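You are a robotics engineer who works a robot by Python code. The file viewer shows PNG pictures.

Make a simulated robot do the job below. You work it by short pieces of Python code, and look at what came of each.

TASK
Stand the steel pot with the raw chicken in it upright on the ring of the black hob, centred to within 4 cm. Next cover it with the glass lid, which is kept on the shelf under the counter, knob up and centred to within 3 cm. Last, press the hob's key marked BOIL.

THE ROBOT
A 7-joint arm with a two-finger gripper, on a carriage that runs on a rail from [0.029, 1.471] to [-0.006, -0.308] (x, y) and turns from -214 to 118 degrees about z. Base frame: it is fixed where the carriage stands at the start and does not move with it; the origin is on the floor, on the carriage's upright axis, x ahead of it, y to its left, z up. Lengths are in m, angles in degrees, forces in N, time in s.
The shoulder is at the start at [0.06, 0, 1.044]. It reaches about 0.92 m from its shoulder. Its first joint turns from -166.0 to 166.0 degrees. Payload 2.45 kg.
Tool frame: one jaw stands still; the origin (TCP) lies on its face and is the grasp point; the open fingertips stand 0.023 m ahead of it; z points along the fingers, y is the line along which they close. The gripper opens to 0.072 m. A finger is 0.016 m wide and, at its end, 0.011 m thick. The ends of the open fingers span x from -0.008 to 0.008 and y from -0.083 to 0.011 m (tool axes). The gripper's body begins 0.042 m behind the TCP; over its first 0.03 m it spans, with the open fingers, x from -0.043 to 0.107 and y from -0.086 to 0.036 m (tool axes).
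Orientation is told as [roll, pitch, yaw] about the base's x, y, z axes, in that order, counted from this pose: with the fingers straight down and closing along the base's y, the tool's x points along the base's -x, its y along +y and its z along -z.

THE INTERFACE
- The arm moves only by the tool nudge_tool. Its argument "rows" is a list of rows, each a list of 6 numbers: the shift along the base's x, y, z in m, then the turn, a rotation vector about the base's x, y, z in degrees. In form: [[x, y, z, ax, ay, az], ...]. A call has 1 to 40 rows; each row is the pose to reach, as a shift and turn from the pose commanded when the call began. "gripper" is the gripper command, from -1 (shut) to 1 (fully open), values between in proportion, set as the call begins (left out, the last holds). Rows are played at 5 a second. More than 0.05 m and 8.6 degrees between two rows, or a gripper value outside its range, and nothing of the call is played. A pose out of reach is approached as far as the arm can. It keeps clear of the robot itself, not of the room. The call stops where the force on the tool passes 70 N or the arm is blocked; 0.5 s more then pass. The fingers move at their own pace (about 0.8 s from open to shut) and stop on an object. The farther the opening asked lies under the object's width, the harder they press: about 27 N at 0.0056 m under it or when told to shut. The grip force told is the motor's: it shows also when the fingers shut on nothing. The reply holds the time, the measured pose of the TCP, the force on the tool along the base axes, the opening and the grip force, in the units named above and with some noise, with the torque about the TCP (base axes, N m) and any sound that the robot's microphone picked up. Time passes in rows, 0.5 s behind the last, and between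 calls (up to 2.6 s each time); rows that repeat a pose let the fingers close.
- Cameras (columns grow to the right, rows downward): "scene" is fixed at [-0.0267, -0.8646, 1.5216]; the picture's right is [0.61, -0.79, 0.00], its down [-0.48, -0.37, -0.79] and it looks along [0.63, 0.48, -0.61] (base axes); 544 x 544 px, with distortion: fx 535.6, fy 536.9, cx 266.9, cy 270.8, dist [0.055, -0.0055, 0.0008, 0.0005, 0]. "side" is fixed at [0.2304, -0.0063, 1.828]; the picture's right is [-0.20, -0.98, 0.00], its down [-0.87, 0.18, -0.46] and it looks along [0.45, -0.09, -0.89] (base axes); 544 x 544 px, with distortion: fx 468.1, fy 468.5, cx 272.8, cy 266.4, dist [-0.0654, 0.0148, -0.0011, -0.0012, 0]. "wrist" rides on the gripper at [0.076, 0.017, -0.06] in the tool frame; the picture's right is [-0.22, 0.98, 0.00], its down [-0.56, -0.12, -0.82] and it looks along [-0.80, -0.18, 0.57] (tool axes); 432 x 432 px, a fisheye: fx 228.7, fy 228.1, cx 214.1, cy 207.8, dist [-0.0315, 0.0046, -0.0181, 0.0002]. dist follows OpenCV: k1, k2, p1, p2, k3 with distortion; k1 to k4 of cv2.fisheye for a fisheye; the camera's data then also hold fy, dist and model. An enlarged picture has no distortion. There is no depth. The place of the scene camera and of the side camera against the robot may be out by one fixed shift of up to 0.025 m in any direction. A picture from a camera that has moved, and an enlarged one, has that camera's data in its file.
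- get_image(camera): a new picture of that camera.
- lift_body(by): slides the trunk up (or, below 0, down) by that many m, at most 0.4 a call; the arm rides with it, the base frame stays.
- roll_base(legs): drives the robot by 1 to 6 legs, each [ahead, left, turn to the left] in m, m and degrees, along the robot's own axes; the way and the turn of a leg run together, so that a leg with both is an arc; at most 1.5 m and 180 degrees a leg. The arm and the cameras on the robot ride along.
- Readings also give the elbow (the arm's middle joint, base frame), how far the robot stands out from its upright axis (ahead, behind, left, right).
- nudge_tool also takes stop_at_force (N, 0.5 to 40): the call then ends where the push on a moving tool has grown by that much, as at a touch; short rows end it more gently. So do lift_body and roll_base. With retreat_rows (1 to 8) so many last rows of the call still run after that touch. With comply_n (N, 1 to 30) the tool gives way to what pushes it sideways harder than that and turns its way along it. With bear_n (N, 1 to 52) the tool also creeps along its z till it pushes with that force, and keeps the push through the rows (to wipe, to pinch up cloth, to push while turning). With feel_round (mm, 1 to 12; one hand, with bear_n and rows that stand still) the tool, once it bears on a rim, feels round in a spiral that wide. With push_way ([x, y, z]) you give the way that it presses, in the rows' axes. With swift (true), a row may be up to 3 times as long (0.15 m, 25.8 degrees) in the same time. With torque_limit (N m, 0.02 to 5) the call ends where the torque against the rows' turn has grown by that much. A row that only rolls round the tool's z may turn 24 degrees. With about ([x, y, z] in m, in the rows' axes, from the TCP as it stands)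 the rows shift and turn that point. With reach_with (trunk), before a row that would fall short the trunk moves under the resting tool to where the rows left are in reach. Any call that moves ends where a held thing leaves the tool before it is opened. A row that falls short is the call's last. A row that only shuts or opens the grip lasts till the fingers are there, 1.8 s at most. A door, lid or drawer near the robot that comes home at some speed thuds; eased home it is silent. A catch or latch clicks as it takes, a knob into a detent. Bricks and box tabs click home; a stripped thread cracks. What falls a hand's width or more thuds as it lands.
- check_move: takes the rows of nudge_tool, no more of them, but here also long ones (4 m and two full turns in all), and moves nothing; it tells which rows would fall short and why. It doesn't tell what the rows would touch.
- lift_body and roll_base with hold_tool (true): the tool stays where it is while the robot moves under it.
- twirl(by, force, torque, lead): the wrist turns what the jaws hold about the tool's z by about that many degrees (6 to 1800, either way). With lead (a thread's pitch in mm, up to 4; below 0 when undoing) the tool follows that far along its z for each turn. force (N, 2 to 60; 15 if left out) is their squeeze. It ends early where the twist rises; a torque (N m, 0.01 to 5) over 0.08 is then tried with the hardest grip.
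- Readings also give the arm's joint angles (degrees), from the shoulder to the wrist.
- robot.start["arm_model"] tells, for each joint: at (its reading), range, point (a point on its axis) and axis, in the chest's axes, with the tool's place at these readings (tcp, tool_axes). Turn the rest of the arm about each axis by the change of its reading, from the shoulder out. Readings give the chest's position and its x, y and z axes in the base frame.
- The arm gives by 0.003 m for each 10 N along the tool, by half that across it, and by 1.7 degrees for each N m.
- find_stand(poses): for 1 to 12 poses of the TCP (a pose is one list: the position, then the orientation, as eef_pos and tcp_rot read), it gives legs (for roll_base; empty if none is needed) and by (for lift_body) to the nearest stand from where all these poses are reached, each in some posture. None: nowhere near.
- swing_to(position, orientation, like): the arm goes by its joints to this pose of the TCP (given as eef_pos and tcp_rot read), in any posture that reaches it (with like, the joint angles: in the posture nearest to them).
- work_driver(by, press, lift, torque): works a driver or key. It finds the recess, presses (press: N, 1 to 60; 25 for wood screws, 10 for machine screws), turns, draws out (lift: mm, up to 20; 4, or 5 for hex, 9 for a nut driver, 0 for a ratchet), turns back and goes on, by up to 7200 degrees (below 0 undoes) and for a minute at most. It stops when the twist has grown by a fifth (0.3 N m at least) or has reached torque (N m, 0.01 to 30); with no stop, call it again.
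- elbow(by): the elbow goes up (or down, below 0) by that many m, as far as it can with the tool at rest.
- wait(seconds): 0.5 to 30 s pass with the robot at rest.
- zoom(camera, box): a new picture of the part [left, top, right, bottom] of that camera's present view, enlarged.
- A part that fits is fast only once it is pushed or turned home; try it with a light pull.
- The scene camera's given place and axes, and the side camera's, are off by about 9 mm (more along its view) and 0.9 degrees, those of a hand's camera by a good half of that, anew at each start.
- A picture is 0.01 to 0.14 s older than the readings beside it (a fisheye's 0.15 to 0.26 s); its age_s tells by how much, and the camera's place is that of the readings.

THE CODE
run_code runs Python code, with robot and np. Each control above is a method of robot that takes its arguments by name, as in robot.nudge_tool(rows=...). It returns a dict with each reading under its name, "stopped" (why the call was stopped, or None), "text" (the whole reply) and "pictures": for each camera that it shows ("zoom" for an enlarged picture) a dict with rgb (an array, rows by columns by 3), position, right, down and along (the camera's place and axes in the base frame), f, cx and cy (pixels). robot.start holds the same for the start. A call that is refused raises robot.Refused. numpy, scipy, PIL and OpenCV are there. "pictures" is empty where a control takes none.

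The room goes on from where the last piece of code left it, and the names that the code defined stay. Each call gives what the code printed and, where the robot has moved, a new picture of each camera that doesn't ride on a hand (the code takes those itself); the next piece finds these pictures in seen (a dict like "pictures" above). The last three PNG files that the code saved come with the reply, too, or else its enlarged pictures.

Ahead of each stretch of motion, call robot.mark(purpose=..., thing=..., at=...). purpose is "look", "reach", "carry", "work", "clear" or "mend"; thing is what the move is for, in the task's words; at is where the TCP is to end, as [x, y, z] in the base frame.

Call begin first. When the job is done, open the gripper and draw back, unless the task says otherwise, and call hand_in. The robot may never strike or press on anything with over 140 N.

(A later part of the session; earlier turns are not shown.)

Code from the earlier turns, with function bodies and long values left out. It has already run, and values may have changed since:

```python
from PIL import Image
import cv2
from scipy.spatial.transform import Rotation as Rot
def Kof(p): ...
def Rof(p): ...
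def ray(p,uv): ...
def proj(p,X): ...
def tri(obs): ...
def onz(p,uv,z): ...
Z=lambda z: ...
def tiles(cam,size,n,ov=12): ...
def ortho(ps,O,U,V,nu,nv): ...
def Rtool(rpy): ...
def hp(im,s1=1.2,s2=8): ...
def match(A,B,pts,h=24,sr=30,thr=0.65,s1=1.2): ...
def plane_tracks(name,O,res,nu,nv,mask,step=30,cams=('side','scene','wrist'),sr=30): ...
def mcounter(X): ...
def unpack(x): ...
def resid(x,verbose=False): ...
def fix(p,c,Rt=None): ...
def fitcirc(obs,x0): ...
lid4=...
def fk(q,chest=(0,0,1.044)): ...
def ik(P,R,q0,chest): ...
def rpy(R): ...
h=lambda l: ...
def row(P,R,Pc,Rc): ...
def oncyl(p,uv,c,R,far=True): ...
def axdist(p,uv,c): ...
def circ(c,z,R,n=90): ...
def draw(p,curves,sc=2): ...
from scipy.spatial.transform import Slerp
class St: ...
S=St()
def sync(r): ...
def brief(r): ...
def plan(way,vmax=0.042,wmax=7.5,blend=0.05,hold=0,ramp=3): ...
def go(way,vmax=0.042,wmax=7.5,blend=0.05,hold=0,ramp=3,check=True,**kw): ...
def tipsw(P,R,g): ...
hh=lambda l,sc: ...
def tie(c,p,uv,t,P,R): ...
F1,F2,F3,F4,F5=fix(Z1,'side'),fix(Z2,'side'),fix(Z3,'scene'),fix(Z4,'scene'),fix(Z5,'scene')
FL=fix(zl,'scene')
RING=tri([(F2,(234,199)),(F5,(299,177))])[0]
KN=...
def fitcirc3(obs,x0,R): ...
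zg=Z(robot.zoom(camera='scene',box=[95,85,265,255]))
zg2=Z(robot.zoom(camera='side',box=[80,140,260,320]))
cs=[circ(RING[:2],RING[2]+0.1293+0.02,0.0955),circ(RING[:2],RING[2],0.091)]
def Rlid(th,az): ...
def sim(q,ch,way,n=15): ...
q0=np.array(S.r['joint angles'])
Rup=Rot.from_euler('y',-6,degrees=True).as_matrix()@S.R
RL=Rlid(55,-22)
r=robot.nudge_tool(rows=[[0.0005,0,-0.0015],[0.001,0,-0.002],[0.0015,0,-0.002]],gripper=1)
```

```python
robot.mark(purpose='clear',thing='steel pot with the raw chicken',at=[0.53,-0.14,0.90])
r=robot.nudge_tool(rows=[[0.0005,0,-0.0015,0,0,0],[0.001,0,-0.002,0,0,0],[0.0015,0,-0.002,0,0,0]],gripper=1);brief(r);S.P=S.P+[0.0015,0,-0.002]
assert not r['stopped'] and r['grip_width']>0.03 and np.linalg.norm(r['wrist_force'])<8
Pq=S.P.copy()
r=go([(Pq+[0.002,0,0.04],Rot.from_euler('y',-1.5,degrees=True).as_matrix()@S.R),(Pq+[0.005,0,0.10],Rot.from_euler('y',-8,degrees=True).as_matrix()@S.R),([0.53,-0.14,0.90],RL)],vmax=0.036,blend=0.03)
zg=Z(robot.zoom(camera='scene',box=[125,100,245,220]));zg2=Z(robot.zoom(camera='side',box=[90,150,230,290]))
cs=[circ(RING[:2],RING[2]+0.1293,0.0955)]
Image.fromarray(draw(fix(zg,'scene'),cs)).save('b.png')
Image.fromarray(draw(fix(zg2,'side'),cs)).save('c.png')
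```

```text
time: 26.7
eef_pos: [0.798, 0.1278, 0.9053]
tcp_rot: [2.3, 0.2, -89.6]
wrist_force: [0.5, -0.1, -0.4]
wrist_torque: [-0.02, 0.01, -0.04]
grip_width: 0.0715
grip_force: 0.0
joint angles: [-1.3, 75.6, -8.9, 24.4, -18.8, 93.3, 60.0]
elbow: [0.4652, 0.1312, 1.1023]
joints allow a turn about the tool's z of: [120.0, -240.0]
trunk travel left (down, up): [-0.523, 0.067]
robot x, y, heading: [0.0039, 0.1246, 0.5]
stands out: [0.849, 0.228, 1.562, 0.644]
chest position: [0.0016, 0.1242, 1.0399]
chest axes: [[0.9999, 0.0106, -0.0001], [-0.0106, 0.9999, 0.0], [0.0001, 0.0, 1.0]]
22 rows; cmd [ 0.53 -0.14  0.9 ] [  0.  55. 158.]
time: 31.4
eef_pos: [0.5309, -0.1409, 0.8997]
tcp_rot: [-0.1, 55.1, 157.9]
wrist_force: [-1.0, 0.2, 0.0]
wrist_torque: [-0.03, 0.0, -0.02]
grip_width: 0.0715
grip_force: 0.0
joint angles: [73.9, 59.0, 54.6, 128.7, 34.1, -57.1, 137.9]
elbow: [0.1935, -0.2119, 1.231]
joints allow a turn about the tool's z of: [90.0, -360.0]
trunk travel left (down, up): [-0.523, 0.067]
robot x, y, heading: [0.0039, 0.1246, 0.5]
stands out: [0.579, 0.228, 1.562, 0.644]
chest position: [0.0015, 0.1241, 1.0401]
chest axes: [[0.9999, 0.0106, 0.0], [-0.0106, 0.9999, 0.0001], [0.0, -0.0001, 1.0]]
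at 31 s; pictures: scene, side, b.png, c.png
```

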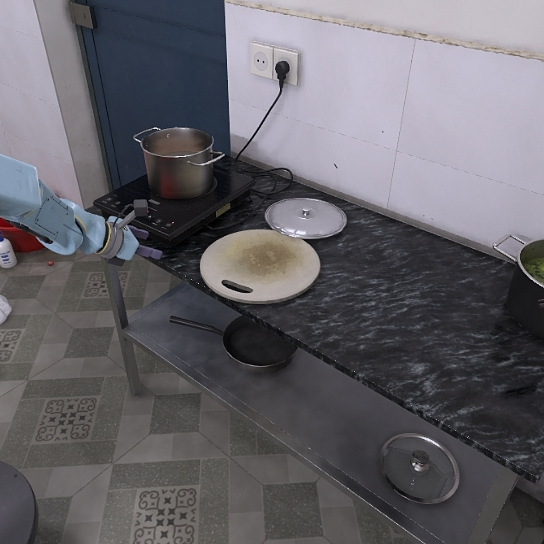

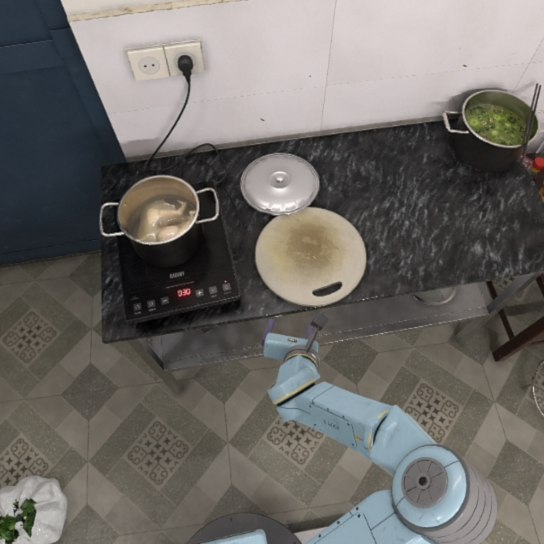

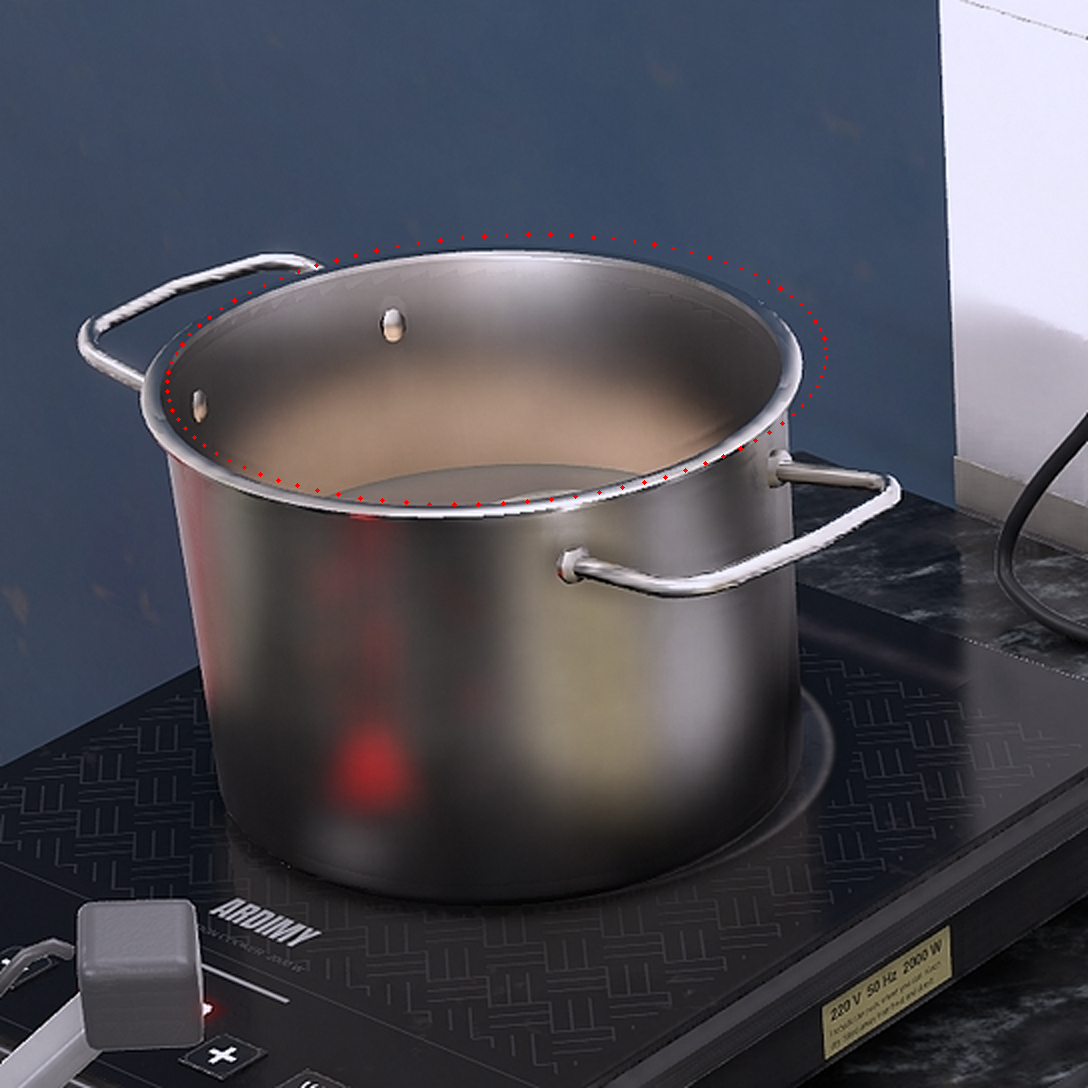

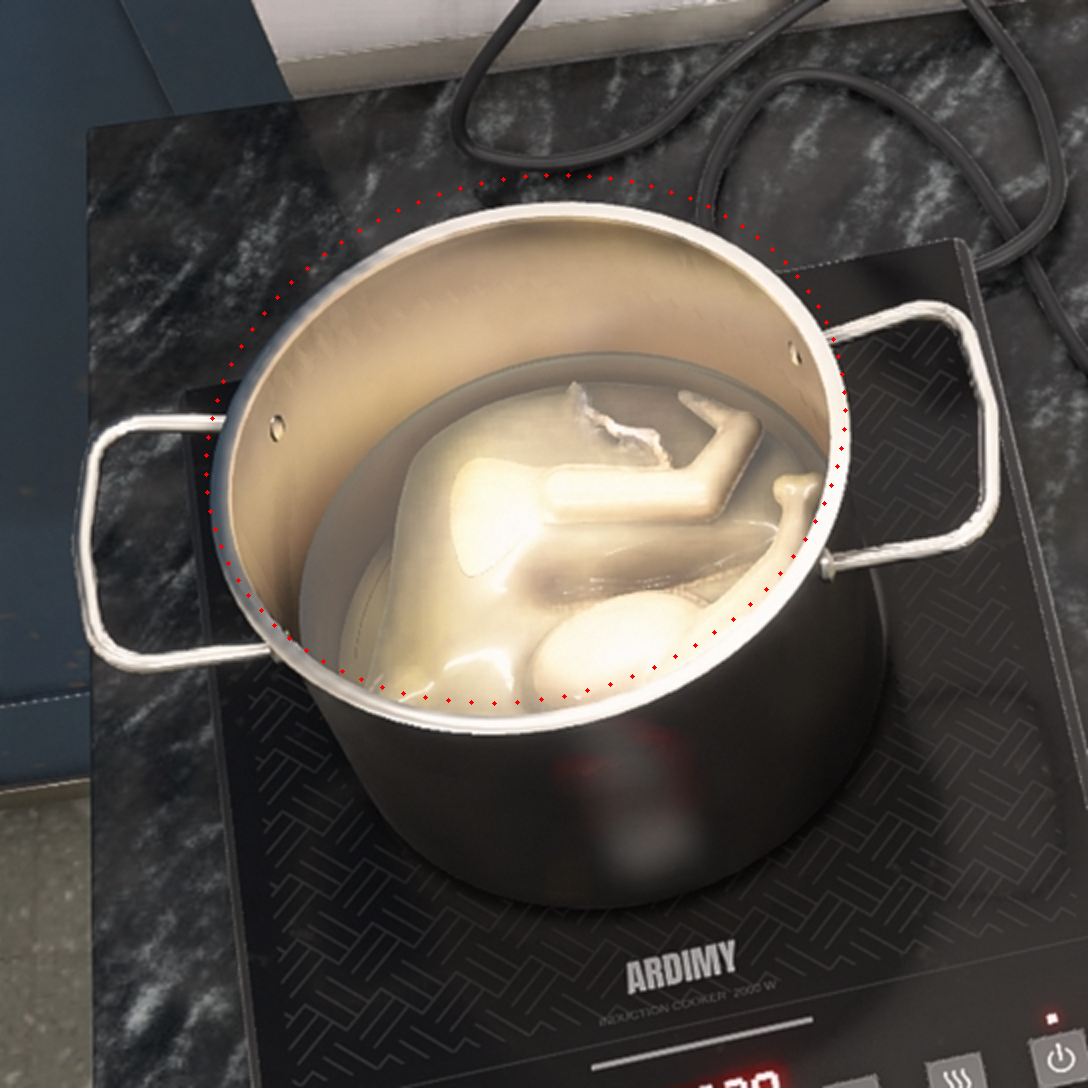

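```python
a=hh([(140,398),(175,338),(290,272),(510,249),(660,263),(770,310),(802,368),(760,436),(640,493),(470,519),(300,507),(180,460)],2)
b=hh([(210,500),(235,390),(320,285),(450,217),(570,201),(700,224),(800,295),(850,420),(820,560),(720,668),(600,723),(490,734),(350,704),(250,620)],2)
POT2,e=fitcirc([(fix(zg,'scene'),a),(fix(zg2,'side'),b)],[0.88,0.13,0.94,0.095]);print(POT2,e,POT2[:2]-RING[:2])
G=np.array([KN[0],KN[1],0.374])+0.0216*RL[:,1]-0.008*RL[:,2]
robot.mark(purpose='reach',thing='glass lid',at=[float(v) for v in G])
r=robot.roll_base(legs=[[-0.012,-0.425,0]]);brief(r);sync(r)
assert not r['stopped']
r=robot.lift_body(by=-0.4);brief(r);sync(r)
W5=robot.get_image(camera='wrist')['pictures']['wrist']
Image.fromarray(draw(fix(W5,'wrist'),[circ(KN[:2],0.337,0.096),circ(KN[:2],KN[2],KN[3],20)],2.5)[::-1,::-1]).save('a.png')
```

```text
[0.8759 0.133  0.9402 0.0958] 0.0036755043071432653 [-0.0107 -0.0009]
time: 34.2
eef_pos: [0.524, -0.5682, 0.9005]
tcp_rot: [0.0, 55.1, 158.0]
wrist_force: [-0.1, -0.2, -0.1]
wrist_torque: [0.0, -0.04, 0.0]
grip_width: 0.0715
grip_force: 0.1
joint angles: [73.8, 59.0, 54.6, 128.6, 34.1, -57.0, 137.8]
elbow: [0.1889, -0.6414, 1.229]
trunk travel left (down, up): [-0.523, 0.067]
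robot x, y, heading: [-0.0088, -0.3061, 0.5]
stands out: [0.579, 0.228, 1.989, 0.422]
chest position: [-0.0051, -0.3046, 1.039]
chest axes: [[1.0, 0.0091, 0.0], [-0.0091, 1.0, 0.0], [0.0, 0.0, 1.0]]
time: 39.6
eef_pos: [0.5228, -0.5686, 0.5]
tcp_rot: [0.0, 55.1, 158.0]
wrist_force: [-0.2, 0.8, 0.6]
wrist_torque: [0.02, 0.01, 0.0]
grip_width: 0.0715
grip_force: 0.1
joint angles: [73.9, 59.0, 54.7, 128.6, 34.2, -57.0, 137.7]
elbow: [0.1868, -0.6411, 0.8297]
trunk travel left (down, up): [-0.123, 0.467]
robot x, y, heading: [-0.0088, -0.3066, 0.5]
stands out: [0.579, 0.228, 1.99, 0.422]
chest position: [-0.0058, -0.3055, 0.6405]
chest axes: [[1.0, 0.0091, 0.0], [-0.0091, 1.0, 0.0], [0.0, 0.0, 1.0]]
at 40 s; pictures: scene, side, a.png
```

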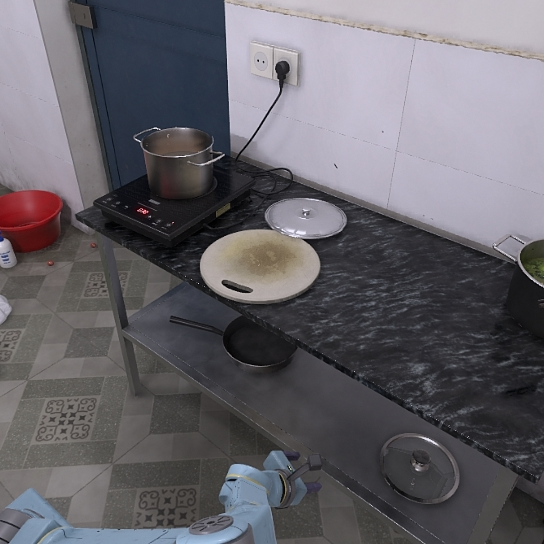

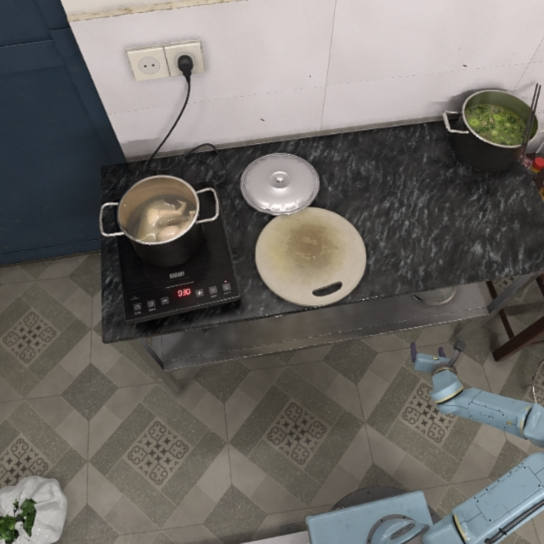

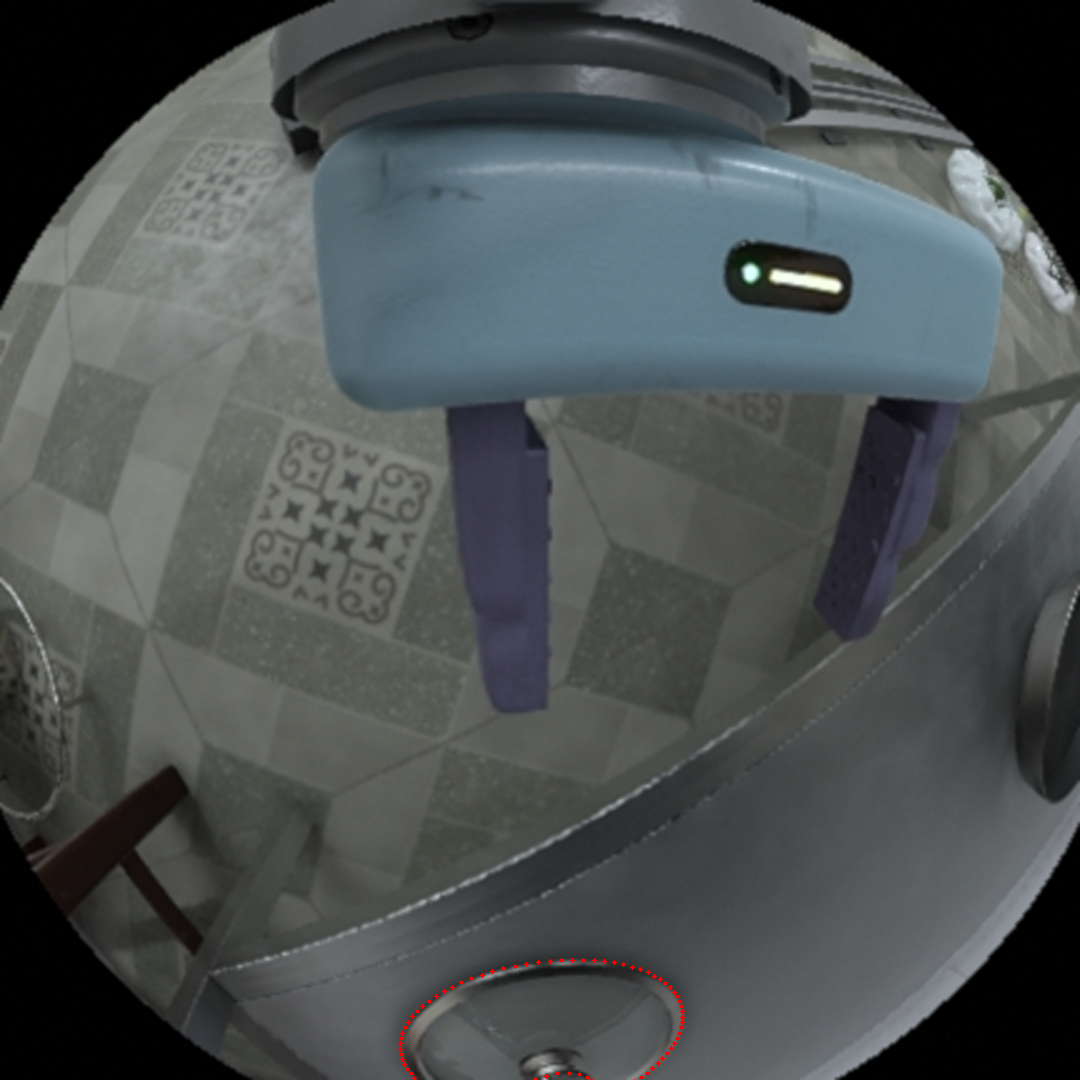

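```python
ch=np.array(S.r['chest position']);q0=np.array(S.r['joint angles'])
for th,az in [(55,-22),(58,-27),(60,-27),(58,-33)]:
    R_=Rlid(th,az);G=np.array([KN[0],KN[1],0.374])+0.0216*R_[:,1]-0.008*R_[:,2]
    PG=G-0.05*R_[:,2]+0.010*R_[:,1]
    print(th,az,G);q=sim(q0,ch,[(PG,R_),(G,R_)])
    pts=fk(q,ch)[2];print(pts[5],np.linalg.norm(pts[5]-pts[1]))
    rows,_,_=plan([(PG,R_),(G,R_)],vmax=0.03);print(robot.check_move(rows=rows)['text'])
print('leg',onz(fix(W5,'wrist'),((1079-215)/2.5,(1079-975)/2.5),0.33))
```

```text
55 -22 [ 0.8067 -0.7158  0.3786]
   [ 0.765 -0.71   0.407] [ 43.  79.  28.  55.  41.  -8. 113.] 0.0 8 [ 0.3632 -0.5679  0.6831]
   [ 0.807 -0.716  0.379] [ 29.  90.  -3.  28.  46.  12. 127.] 0.0 4 [ 0.4071 -0.506   0.6022]
[ 0.6688 -0.6601  0.4827] 0.7268612964462683
every row is in reach
58 -27 [ 0.8051 -0.7144  0.3782]
   [ 0.763 -0.704  0.405] [ 46.  81.  38.  59.  40. -21. 115.] 0.0 8 [ 0.3532 -0.5808  0.6727]
   [ 0.805 -0.714  0.378] [ 31.  88.   7.  34.  62.  -1. 110.] 0.0 8 [ 0.4062 -0.5097  0.6154]
[ 0.6678 -0.6445  0.4744] 0.7204016941897686
every row is in reach
60 -27 [ 0.8049 -0.7143  0.378 ]
   [ 0.762 -0.704  0.403] [ 48.  83.  41.  60.  34. -24. 118.] 0.0 7 [ 0.3468 -0.5883  0.6643]
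   [ 0.805 -0.714  0.378] [ 35.  89.  23.  36.  50.  -8. 110.] 0.0 4 [ 0.3944 -0.5282  0.611 ]
[ 0.6648 -0.6429  0.4688] 0.7184264475742953
every row is in reach
58 -33 [ 0.8035 -0.7126  0.3782]
   [ 0.762 -0.698  0.405] [ 45.  81.  40.  60.  47. -30. 115.] 0.0 7 [ 0.3576 -0.576   0.6715]
   [ 0.803 -0.713  0.378] [ 36.  90.  32.  36.  70. -18.  90.] 0.0 4 [ 0.3943 -0.528   0.6085]
[ 0.6743 -0.6287  0.4744] 0.7187114377495404
every row is in reach
leg [ 0.6636 -0.8556  0.33  ]
at 40 s; pictures: scene, side
```

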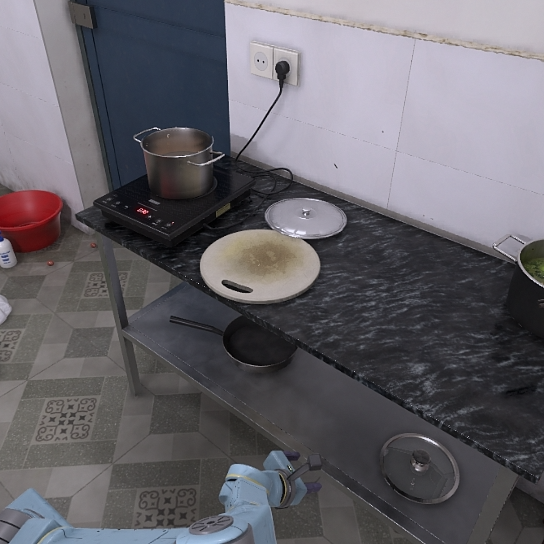

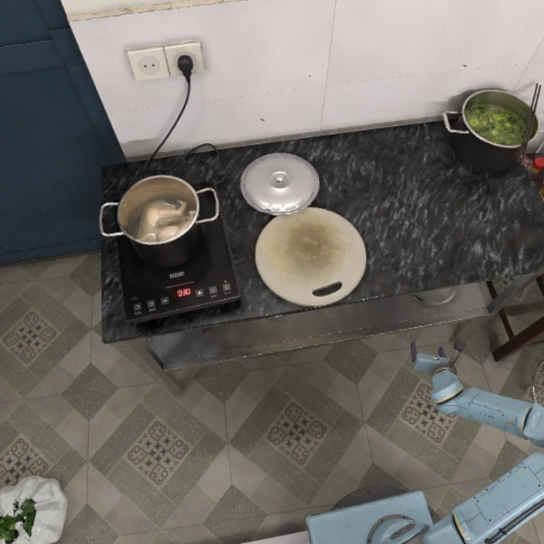

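```python
RL=Rlid(60,-31);G=np.array([KN[0],KN[1],0.373])+0.0216*RL[:,1]-0.007*RL[:,2]
PG=G-0.045*RL[:,2]+0.010*RL[:,1]
robot.mark(purpose='reach',thing='glass lid',at=[float(v) for v in G])
r=go([(PG,RL)],vmax=0.032)
W6=robot.get_image(camera='wrist')['pictures']['wrist']
Image.fromarray(draw(fix(W6,'wrist'),[circ(KN[:2],0.337,0.096),circ(KN[:2],KN[2],KN[3],20),circ(KN[:2],0.3493,KN[3],20)],2.5)).save('a.png')
zg=Z(robot.zoom(camera='scene',box=[360,405,480,525]))
Image.fromarray(draw(fix(zg,'scene'),[tipsw(S.P,S.R,0.0715)])).save('b.png')
```

```text
13 rows; cmd [ 0.766  -0.7021  0.399 ] [ -0.  60. 149.]
time: 42.6
eef_pos: [0.7662, -0.7023, 0.3998]
tcp_rot: [0.4, 59.9, 149.4]
wrist_force: [-1.3, -0.5, 0.1]
wrist_torque: [-0.02, 0.0, 0.01]
grip_width: 0.0715
grip_force: 0.1
joint angles: [46.4, 83.0, 40.6, 59.1, 39.5, -28.4, 117.7]
elbow: [0.3534, -0.5805, 0.6622]
joints allow a turn about the tool's z of: [120.0, -360.0]
trunk travel left (down, up): [-0.123, 0.467]
robot x, y, heading: [-0.0088, -0.3066, 0.5]
stands out: [0.83, 0.228, 1.99, 0.428]
chest position: [-0.0058, -0.3055, 0.6404]
chest axes: [[1.0, 0.0091, 0.0], [-0.0091, 1.0, 0.0], [0.0, 0.0, 1.0]]
at 43 s; pictures: scene, side, a.png, b.png
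```

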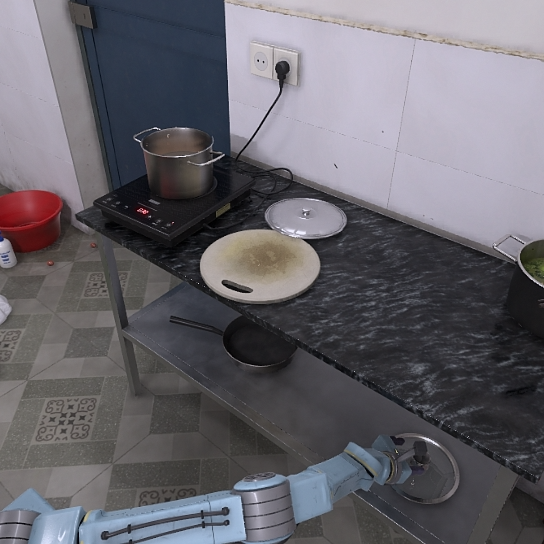

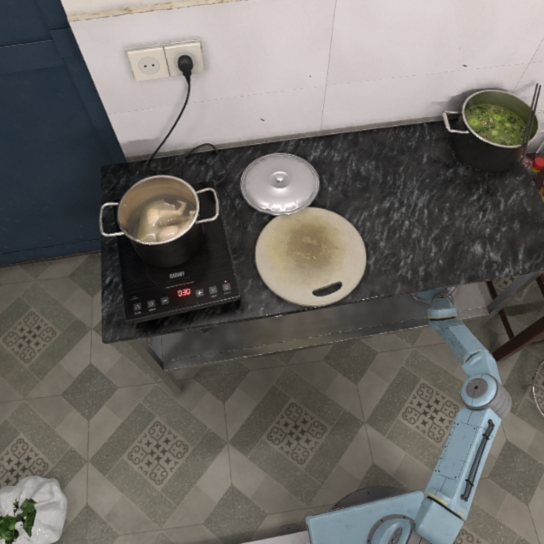

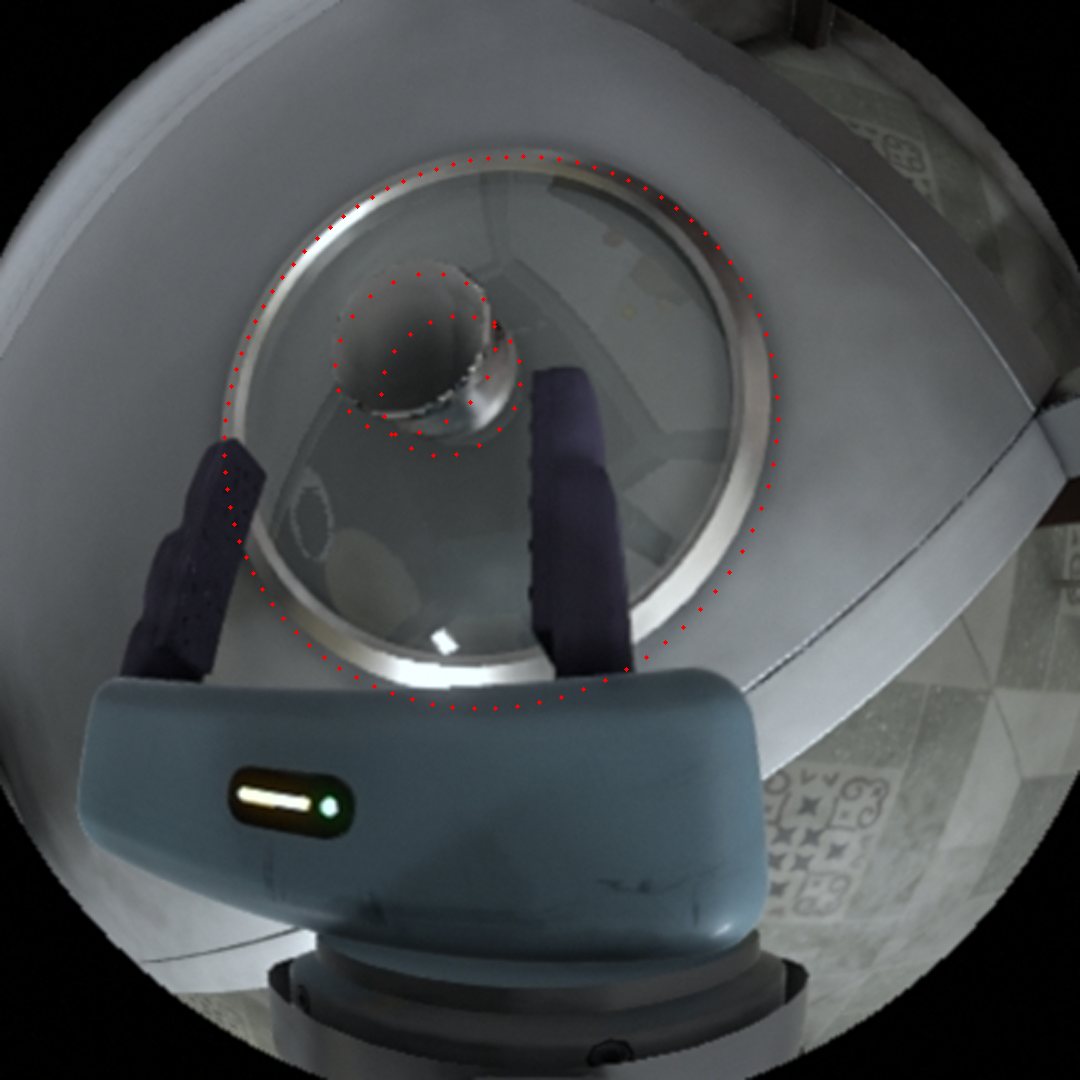

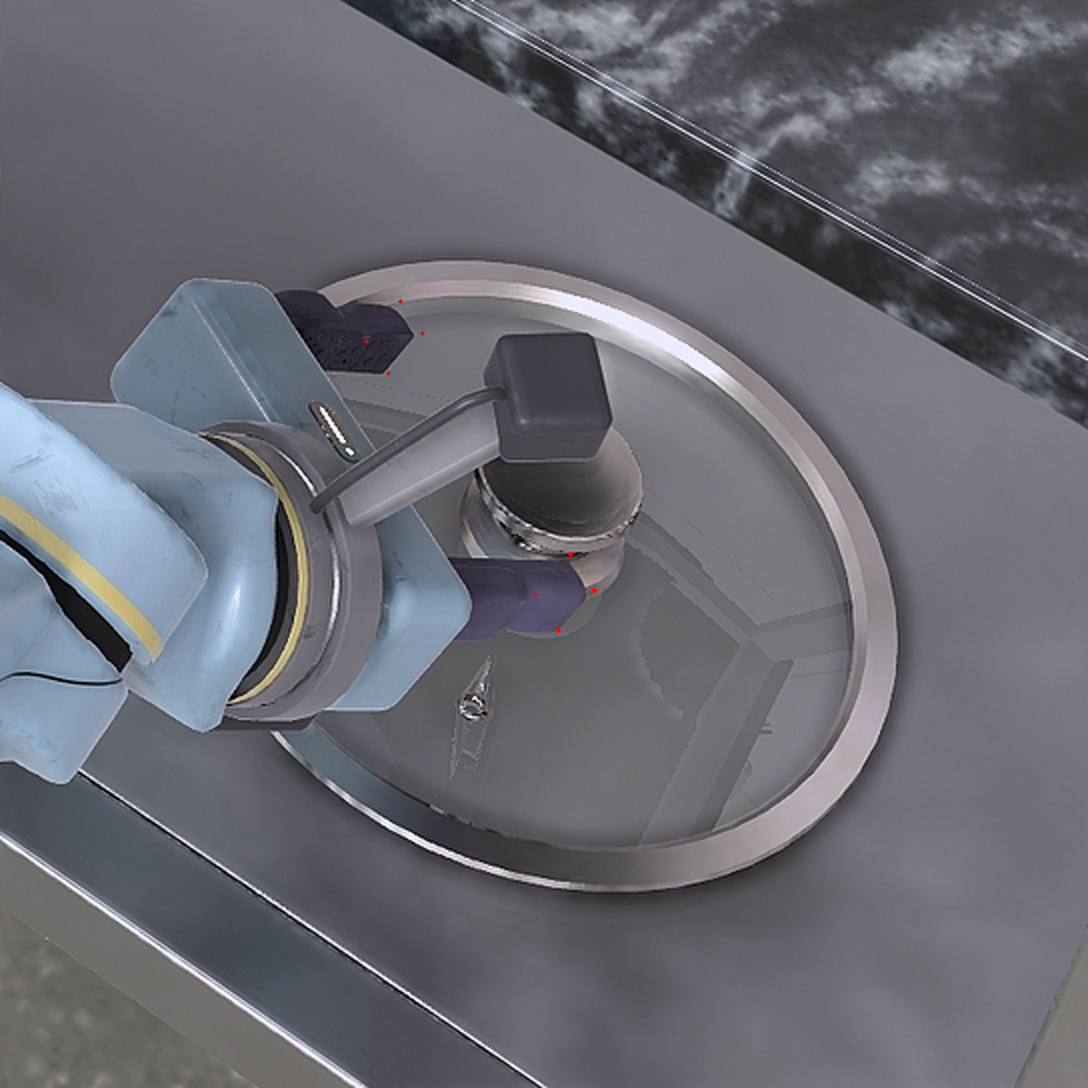

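```python
FW6=fix(W6,'wrist')
kt=fitcirc([(FL,h([(337,410),(365,325),(430,275),(520,258),(620,280),(720,355),(773,470),(745,560),(680,605),(590,618),(480,585),(380,500)])),(FW6,hh([(333,360),(345,312),(385,272),(435,260),(478,285),(494,330),(475,380),(430,413),(385,420),(345,400)],2.5))],[0.82,-0.7,0.37,0.02]);print(kt)
ld=fitcirc([(F4,lid4),(FW6,hh([(223,420),(255,310),(340,213),(430,163),(520,148),(620,175),(720,262),(770,380),(755,505),(680,612),(520,686),(430,688),(320,645),(250,550)],2.5))],[0.82,-0.7,0.33,0.1]);print(ld)
K2=np.r_[(kt[0][:2]+ld[0][:2])/2,kt[0][2]]
assert np.linalg.norm(K2-KN[:3])<0.009
G=np.array([K2[0],K2[1],K2[2]-0.003])+0.0226*RL[:,1]-0.007*RL[:,2];print(G)
robot.mark(purpose='reach',thing='glass lid',at=[float(v) for v in G])
r=go([(G-0.012*RL[:,2]+0.006*RL[:,1],RL),(G,RL)],vmax=0.012,blend=0.008,ramp=2,gripper=0.8)
if not r['stopped'] and np.linalg.norm(r['wrist_force'])<6:
    r=robot.nudge_tool(rows=[[0]*6],gripper=-1);brief(r);S.r=r
W7=robot.get_image(camera='wrist')['pictures']['wrist']
Image.fromarray(draw(fix(W7,'wrist'),[circ(K2[:2],ld[0][2],0.096),circ(K2[:2],K2[2],KN[3],20)],2.5)).save('a.png')
zg=Z(robot.zoom(camera='scene',box=[360,405,480,525]))
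Image.fromarray(draw(fix(zg,'scene'),[])).save('b.png')
```

```text
(array([ 0.8234, -0.6988,  0.3759,  0.0218]), np.float64(0.0025424490166650014))
(array([ 0.8246, -0.6987,  0.3335,  0.0969]), np.float64(0.0037423535562625676))
[ 0.8072 -0.715   0.3764]
6 rows; cmd [ 0.8072 -0.715   0.3764] [ -0.  60. 149.]
time: 44.1
eef_pos: [0.8076, -0.7145, 0.3767]
tcp_rot: [0.1, 59.9, 149.3]
wrist_force: [0.0, -0.2, -0.7]
wrist_torque: [0.01, 0.0, 0.0]
grip_width: 0.0648
grip_force: 0.1
joint angles: [34.9, 90.4, 24.5, 33.4, 65.4, -11.9, 97.7]
elbow: [0.3992, -0.5209, 0.6037]
joints allow a turn about the tool's z of: [140.0, -360.0]
trunk travel left (down, up): [-0.123, 0.467]
robot x, y, heading: [-0.0088, -0.3066, 0.5]
stands out: [0.869, 0.228, 1.99, 0.442]
chest position: [-0.0058, -0.3055, 0.6404]
chest axes: [[1.0, 0.0091, 0.0], [-0.0091, 1.0, 0.0], [0.0, 0.0, 1.0]]
time: 45.3
eef_pos: [0.8076, -0.7145, 0.3769]
tcp_rot: [0.2, 59.9, 149.4]
wrist_force: [0.6, -1.1, 1.0]
mean force: [0.19, -0.15, 0.03]
wrist_torque: [0.0, -0.03, 0.03]
grip_width: 0.0426
grip_force: 27.0
joint angles: [34.9, 90.4, 24.6, 33.5, 65.4, -12.0, 97.7]
elbow: [0.3953, -0.5221, 0.6026]
joints allow a turn about the tool's z of: [140.0, -360.0]
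trunk travel left (down, up): [-0.123, 0.467]
robot x, y, heading: [-0.0088, -0.3066, 0.5]
stands out: [0.857, 0.228, 1.99, 0.441]
chest position: [-0.0058, -0.3055, 0.6404]
chest axes: [[1.0, 0.0091, 0.0], [-0.0091, 1.0, 0.0], [0.0, 0.0, 1.0]]
at 45 s; pictures: scene, side, a.png, b.png
```

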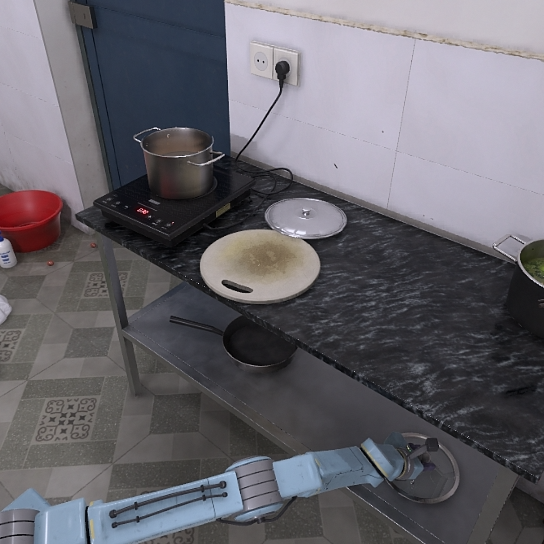

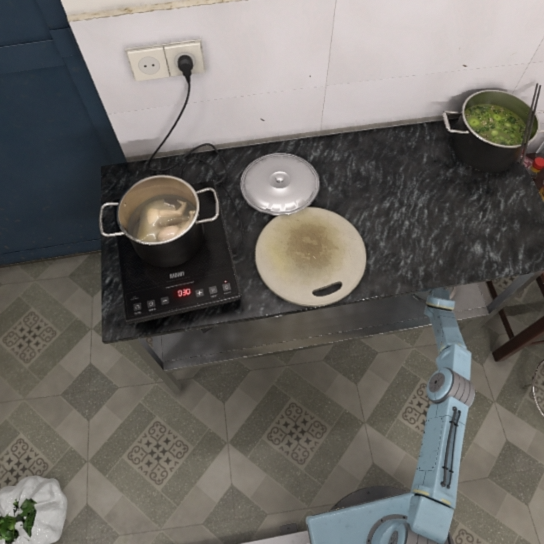

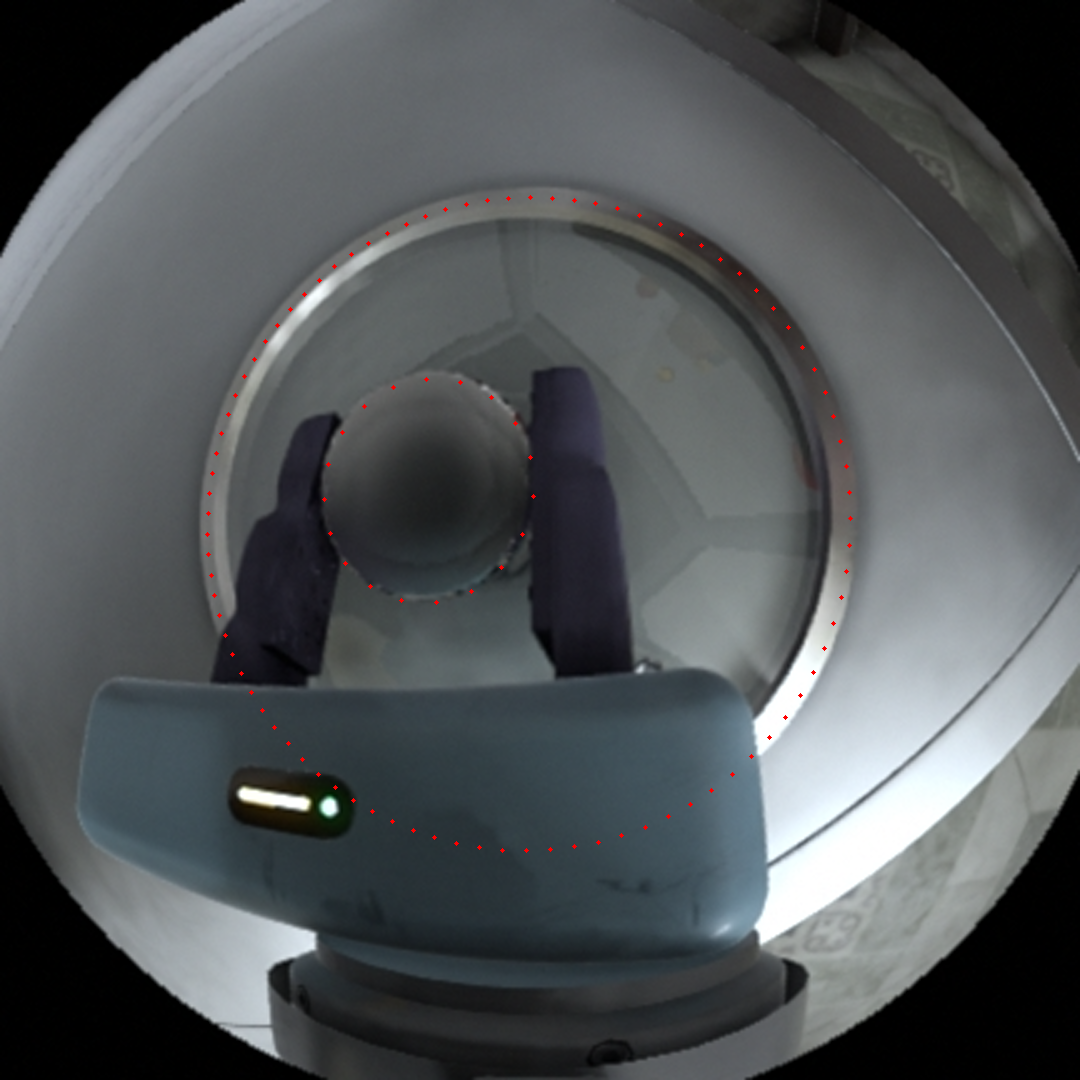

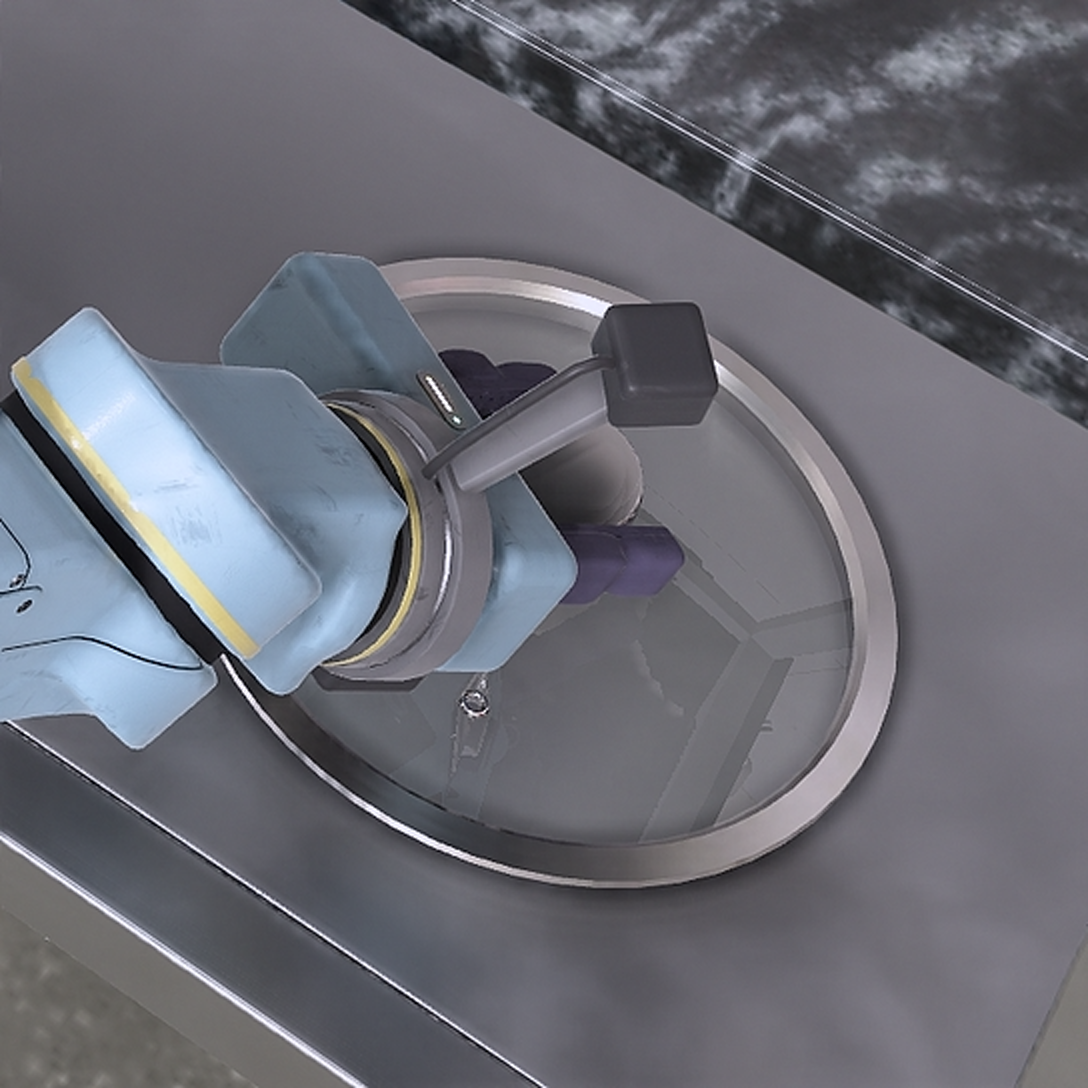

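```python
LOFF=RL.T@(K2-0.001*RL[:,1]-G)
robot.mark(purpose='carry',thing='glass lid',at=[0.87,0.111,0.985])
r=go([(G+[-0.004,0.002,0.02],RL),(G+[-0.04,0.016,0.04],RL)],vmax=0.015,blend=0.015,ramp=2)
W8=robot.get_image(camera='wrist')['pictures']['wrist']
Image.fromarray(cv2.resize(np.hstack([W7['rgb'],W8['rgb']]),None,fx=1.8,fy=1.8,interpolation=cv2.INTER_CUBIC)).save('a.png')
```

```text
7 rows; cmd [ 0.7672 -0.699   0.4164] [ -0.  60. 149.]
time: 47.2
eef_pos: [0.7681, -0.6997, 0.4143]
tcp_rot: [0.7, 59.9, 149.6]
wrist_force: [-0.5, -0.8, -2.9]
wrist_torque: [-0.06, 0.05, 0.03]
grip_width: 0.0426
grip_force: 27.2
joint angles: [45.7, 80.8, 39.1, 59.9, 41.9, -27.9, 117.5]
elbow: [0.3575, -0.575, 0.6765]
joints allow a turn about the tool's z of: [120.0, -360.0]
trunk travel left (down, up): [-0.123, 0.467]
robot x, y, heading: [-0.0088, -0.3066, 0.5]
stands out: [0.818, 0.228, 1.99, 0.426]
chest position: [-0.0057, -0.3055, 0.6404]
chest axes: [[1.0, 0.0091, -0.0002], [-0.0091, 1.0, 0.0001], [0.0002, -0.0001, 1.0]]
at 47 s; pictures: scene, side, a.png
```

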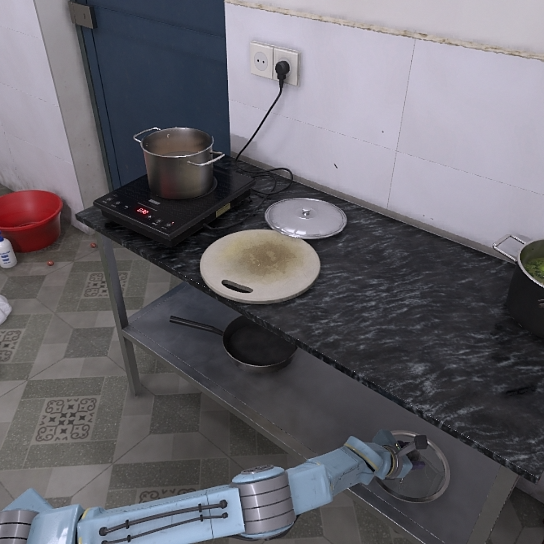

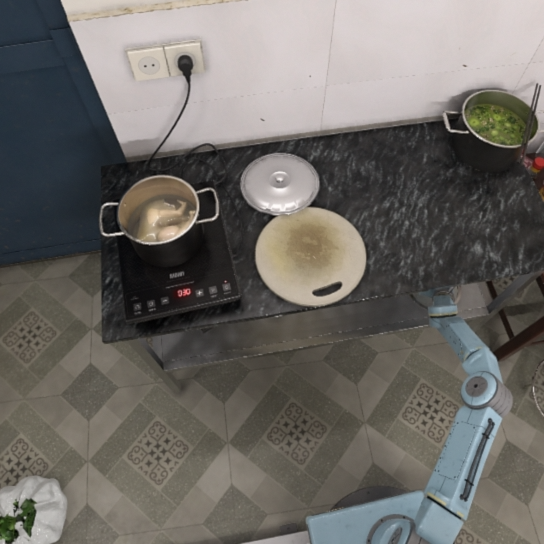

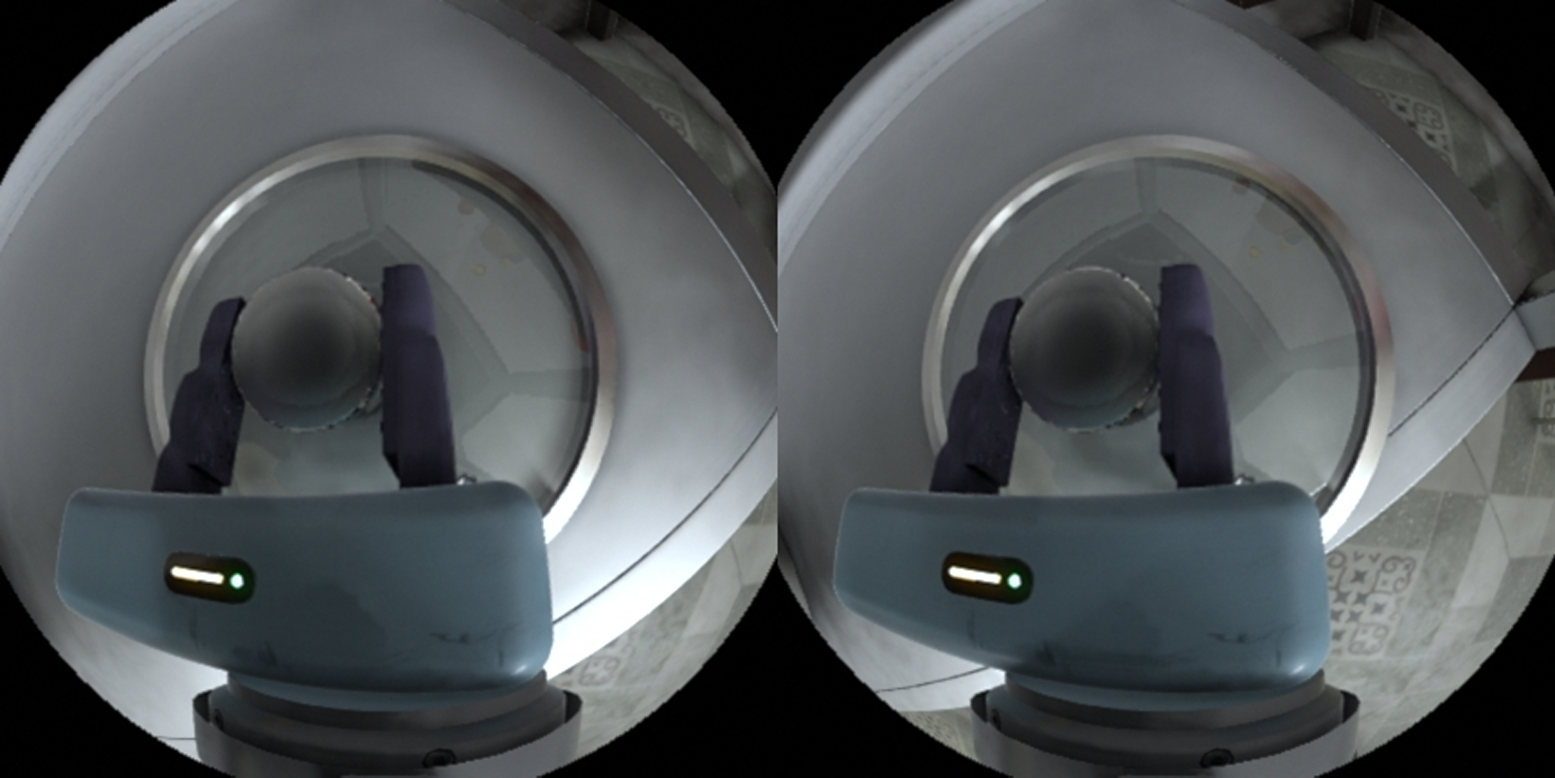

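```python
robot.mark(purpose='carry',thing='glass lid',at=[0.87,0.111,0.985])
r=go([([0.57,-0.625,0.495],Rlid(60,-26)),([0.485,-0.60,0.59],Rlid(60,-22))],vmax=0.032,blend=0.06)
assert not r['stopped'] and r['grip_width']>0.04
print('lid centre',S.P+S.R@LOFF)
assert (np.array(r['eef_pos'])+S.R@LOFF)[0]<0.51
r=robot.lift_body(by=0.4);brief(r);sync(r)
assert not r['stopped'] and r['grip_width']>0.04
r=robot.roll_base(legs=[[0.01,0.35,0]]);brief(r);sync(r)
ch=np.array(S.r['chest position']);q0=np.array(S.r['joint angles'])
for az in (-22,-12,0):
    R_=Rlid(60,az);PL=np.array([POT2[0],POT2[1],POT2[2]+0.043])-R_@LOFF
    print(az);sim(q0,ch,[(PL+[-0.15,-0.15,0.05],R_),(PL+[0,0,0.03],R_),(PL,R_),([0.74,0.18,1.01],R_),([0.69,0.22,0.85],Rlid(35,az))])
```

```text
14 rows; cmd [ 0.485 -0.6    0.59 ] [ -0.  60. 158.]
time: 50.3
eef_pos: [0.4842, -0.5974, 0.591]
tcp_rot: [-0.1, 59.8, 157.7]
wrist_force: [0.3, 0.1, -3.0]
wrist_torque: [-0.05, 0.05, 0.0]
grip_width: 0.0426
grip_force: 27.1
joint angles: [86.1, 46.4, 61.2, 132.7, 28.6, -46.5, 139.7]
elbow: [0.1108, -0.6097, 0.9079]
joints allow a turn about the tool's z of: [90.0, -360.0]
trunk travel left (down, up): [-0.123, 0.467]
robot x, y, heading: [-0.0088, -0.3066, 0.5]
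stands out: [0.529, 0.228, 1.99, 0.386]
chest position: [-0.0058, -0.3055, 0.6409]
chest axes: [[1.0, 0.0091, -0.0001], [-0.0091, 1.0, 0.0001], [0.0001, 0.0, 1.0]]
lid centre [ 0.4995 -0.5804  0.5895]
time: 55.7
eef_pos: [0.4843, -0.5999, 0.9909]
tcp_rot: [-0.1, 59.8, 157.6]
wrist_force: [-0.2, 0.2, -3.8]
wrist_torque: [-0.09, 0.08, 0.01]
grip_width: 0.0426
grip_force: 26.7
joint angles: [86.1, 46.7, 61.3, 132.5, 28.8, -46.7, 139.4]
elbow: [0.1125, -0.6074, 1.3064]
trunk travel left (down, up): [-0.523, 0.067]
robot x, y, heading: [-0.0088, -0.3066, 0.5]
stands out: [0.53, 0.228, 1.99, 0.387]
chest position: [-0.006, -0.3058, 1.0408]
chest axes: [[1.0, 0.0091, -0.0001], [-0.0091, 1.0, 0.0], [0.0001, 0.0, 1.0]]
time: 58.2
eef_pos: [0.4904, -0.2454, 0.9906]
tcp_rot: [0.0, 59.8, 157.2]
wrist_force: [0.0, 0.1, -3.6]
wrist_torque: [-0.06, 0.04, 0.02]
grip_width: 0.0426
grip_force: 26.8
joint angles: [86.1, 46.7, 61.4, 132.6, 28.8, -46.7, 139.4]
elbow: [0.1149, -0.2555, 1.3053]
trunk travel left (down, up): [-0.523, 0.067]
robot x, y, heading: [0.0033, 0.0476, 0.4]
stands out: [0.53, 0.228, 1.634, 0.571]
chest position: [0.0011, 0.0498, 1.0403]
chest axes: [[1.0, 0.0042, -0.0002], [-0.0042, 1.0, 0.0], [0.0002, 0.0, 1.0]]
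-22
   [ 0.711 -0.037  1.034] [ 38.  48.  54. 104.  68. -58. 129.] 0.0 4 [ 0.3283 -0.1224  1.2955]
   [0.861 0.113 1.014] [ 10.  66.  51.  61.  83. -63. 108.] 0.0 4 [0.442  0.0113 1.1803]
   [0.861 0.113 0.984] [ 10.  69.  50.  62.  80. -62. 111.] 0.0 0 [0.447  0.0112 1.166 ]
   [0.74 0.18 1.01] [ 10.  55.  50.  91.  84. -76. 136.] 0.0 3 [0.4072 0.0192 1.2535]
   [0.69 0.22 0.85] [  8.  68.  51.  90.  96. -71. 129.] 0.0 1 [0.4463 0.0243 1.1713]
-12
   [ 0.715 -0.039  1.034] [ 42.  48.  53. 105.  58. -45. 124.] 0.0 3 [ 0.3169 -0.1364  1.2973]
   [0.865 0.111 1.014] [ 13.  64.  48.  64.  79. -49. 101.] 0.0 4 [ 0.4348 -0.0049  1.1937]
   [0.865 0.111 0.984] [ 12.  66.  47.  65.  75. -48. 105.] 0.0 0 [ 0.4405 -0.0054  1.179 ]
   [0.74 0.18 1.01] [ 13.  53.  49.  95.  75. -64. 131.] 0.0 3 [0.3975 0.0037 1.2659]
   [0.69 0.22 0.85] [  9.  65.  48.  93.  91. -60. 121.] 0.0 1 [0.4404 0.0194 1.1866]
0
   [ 0.72  -0.041  1.034] [ 44.  48.  52. 103.  44. -29. 120.] 0.0 3 [ 0.3076 -0.1498  1.2964]
   [0.87  0.109 1.014] [ 11.  60.  35.  65.  80. -26.  91.] 0.0 5 [0.4256 0.0017 1.2165]
   [0.87  0.109 0.984] [ 11.  63.  36.  66.  72. -26.  98.] 0.0 1 [ 0.4326 -0.0018  1.2001]
   [0.74 0.18 1.01] [ 14.  50.  44.  98.  62. -47. 128.] 0.0 4 [ 0.3842 -0.0043  1.2829]
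   [0.69 0.22 0.85] [  7.  61.  39.  95.  85. -43. 111.] 0.0 2 [0.4293 0.0314 1.2143]
at 58 s; pictures: scene, side
```

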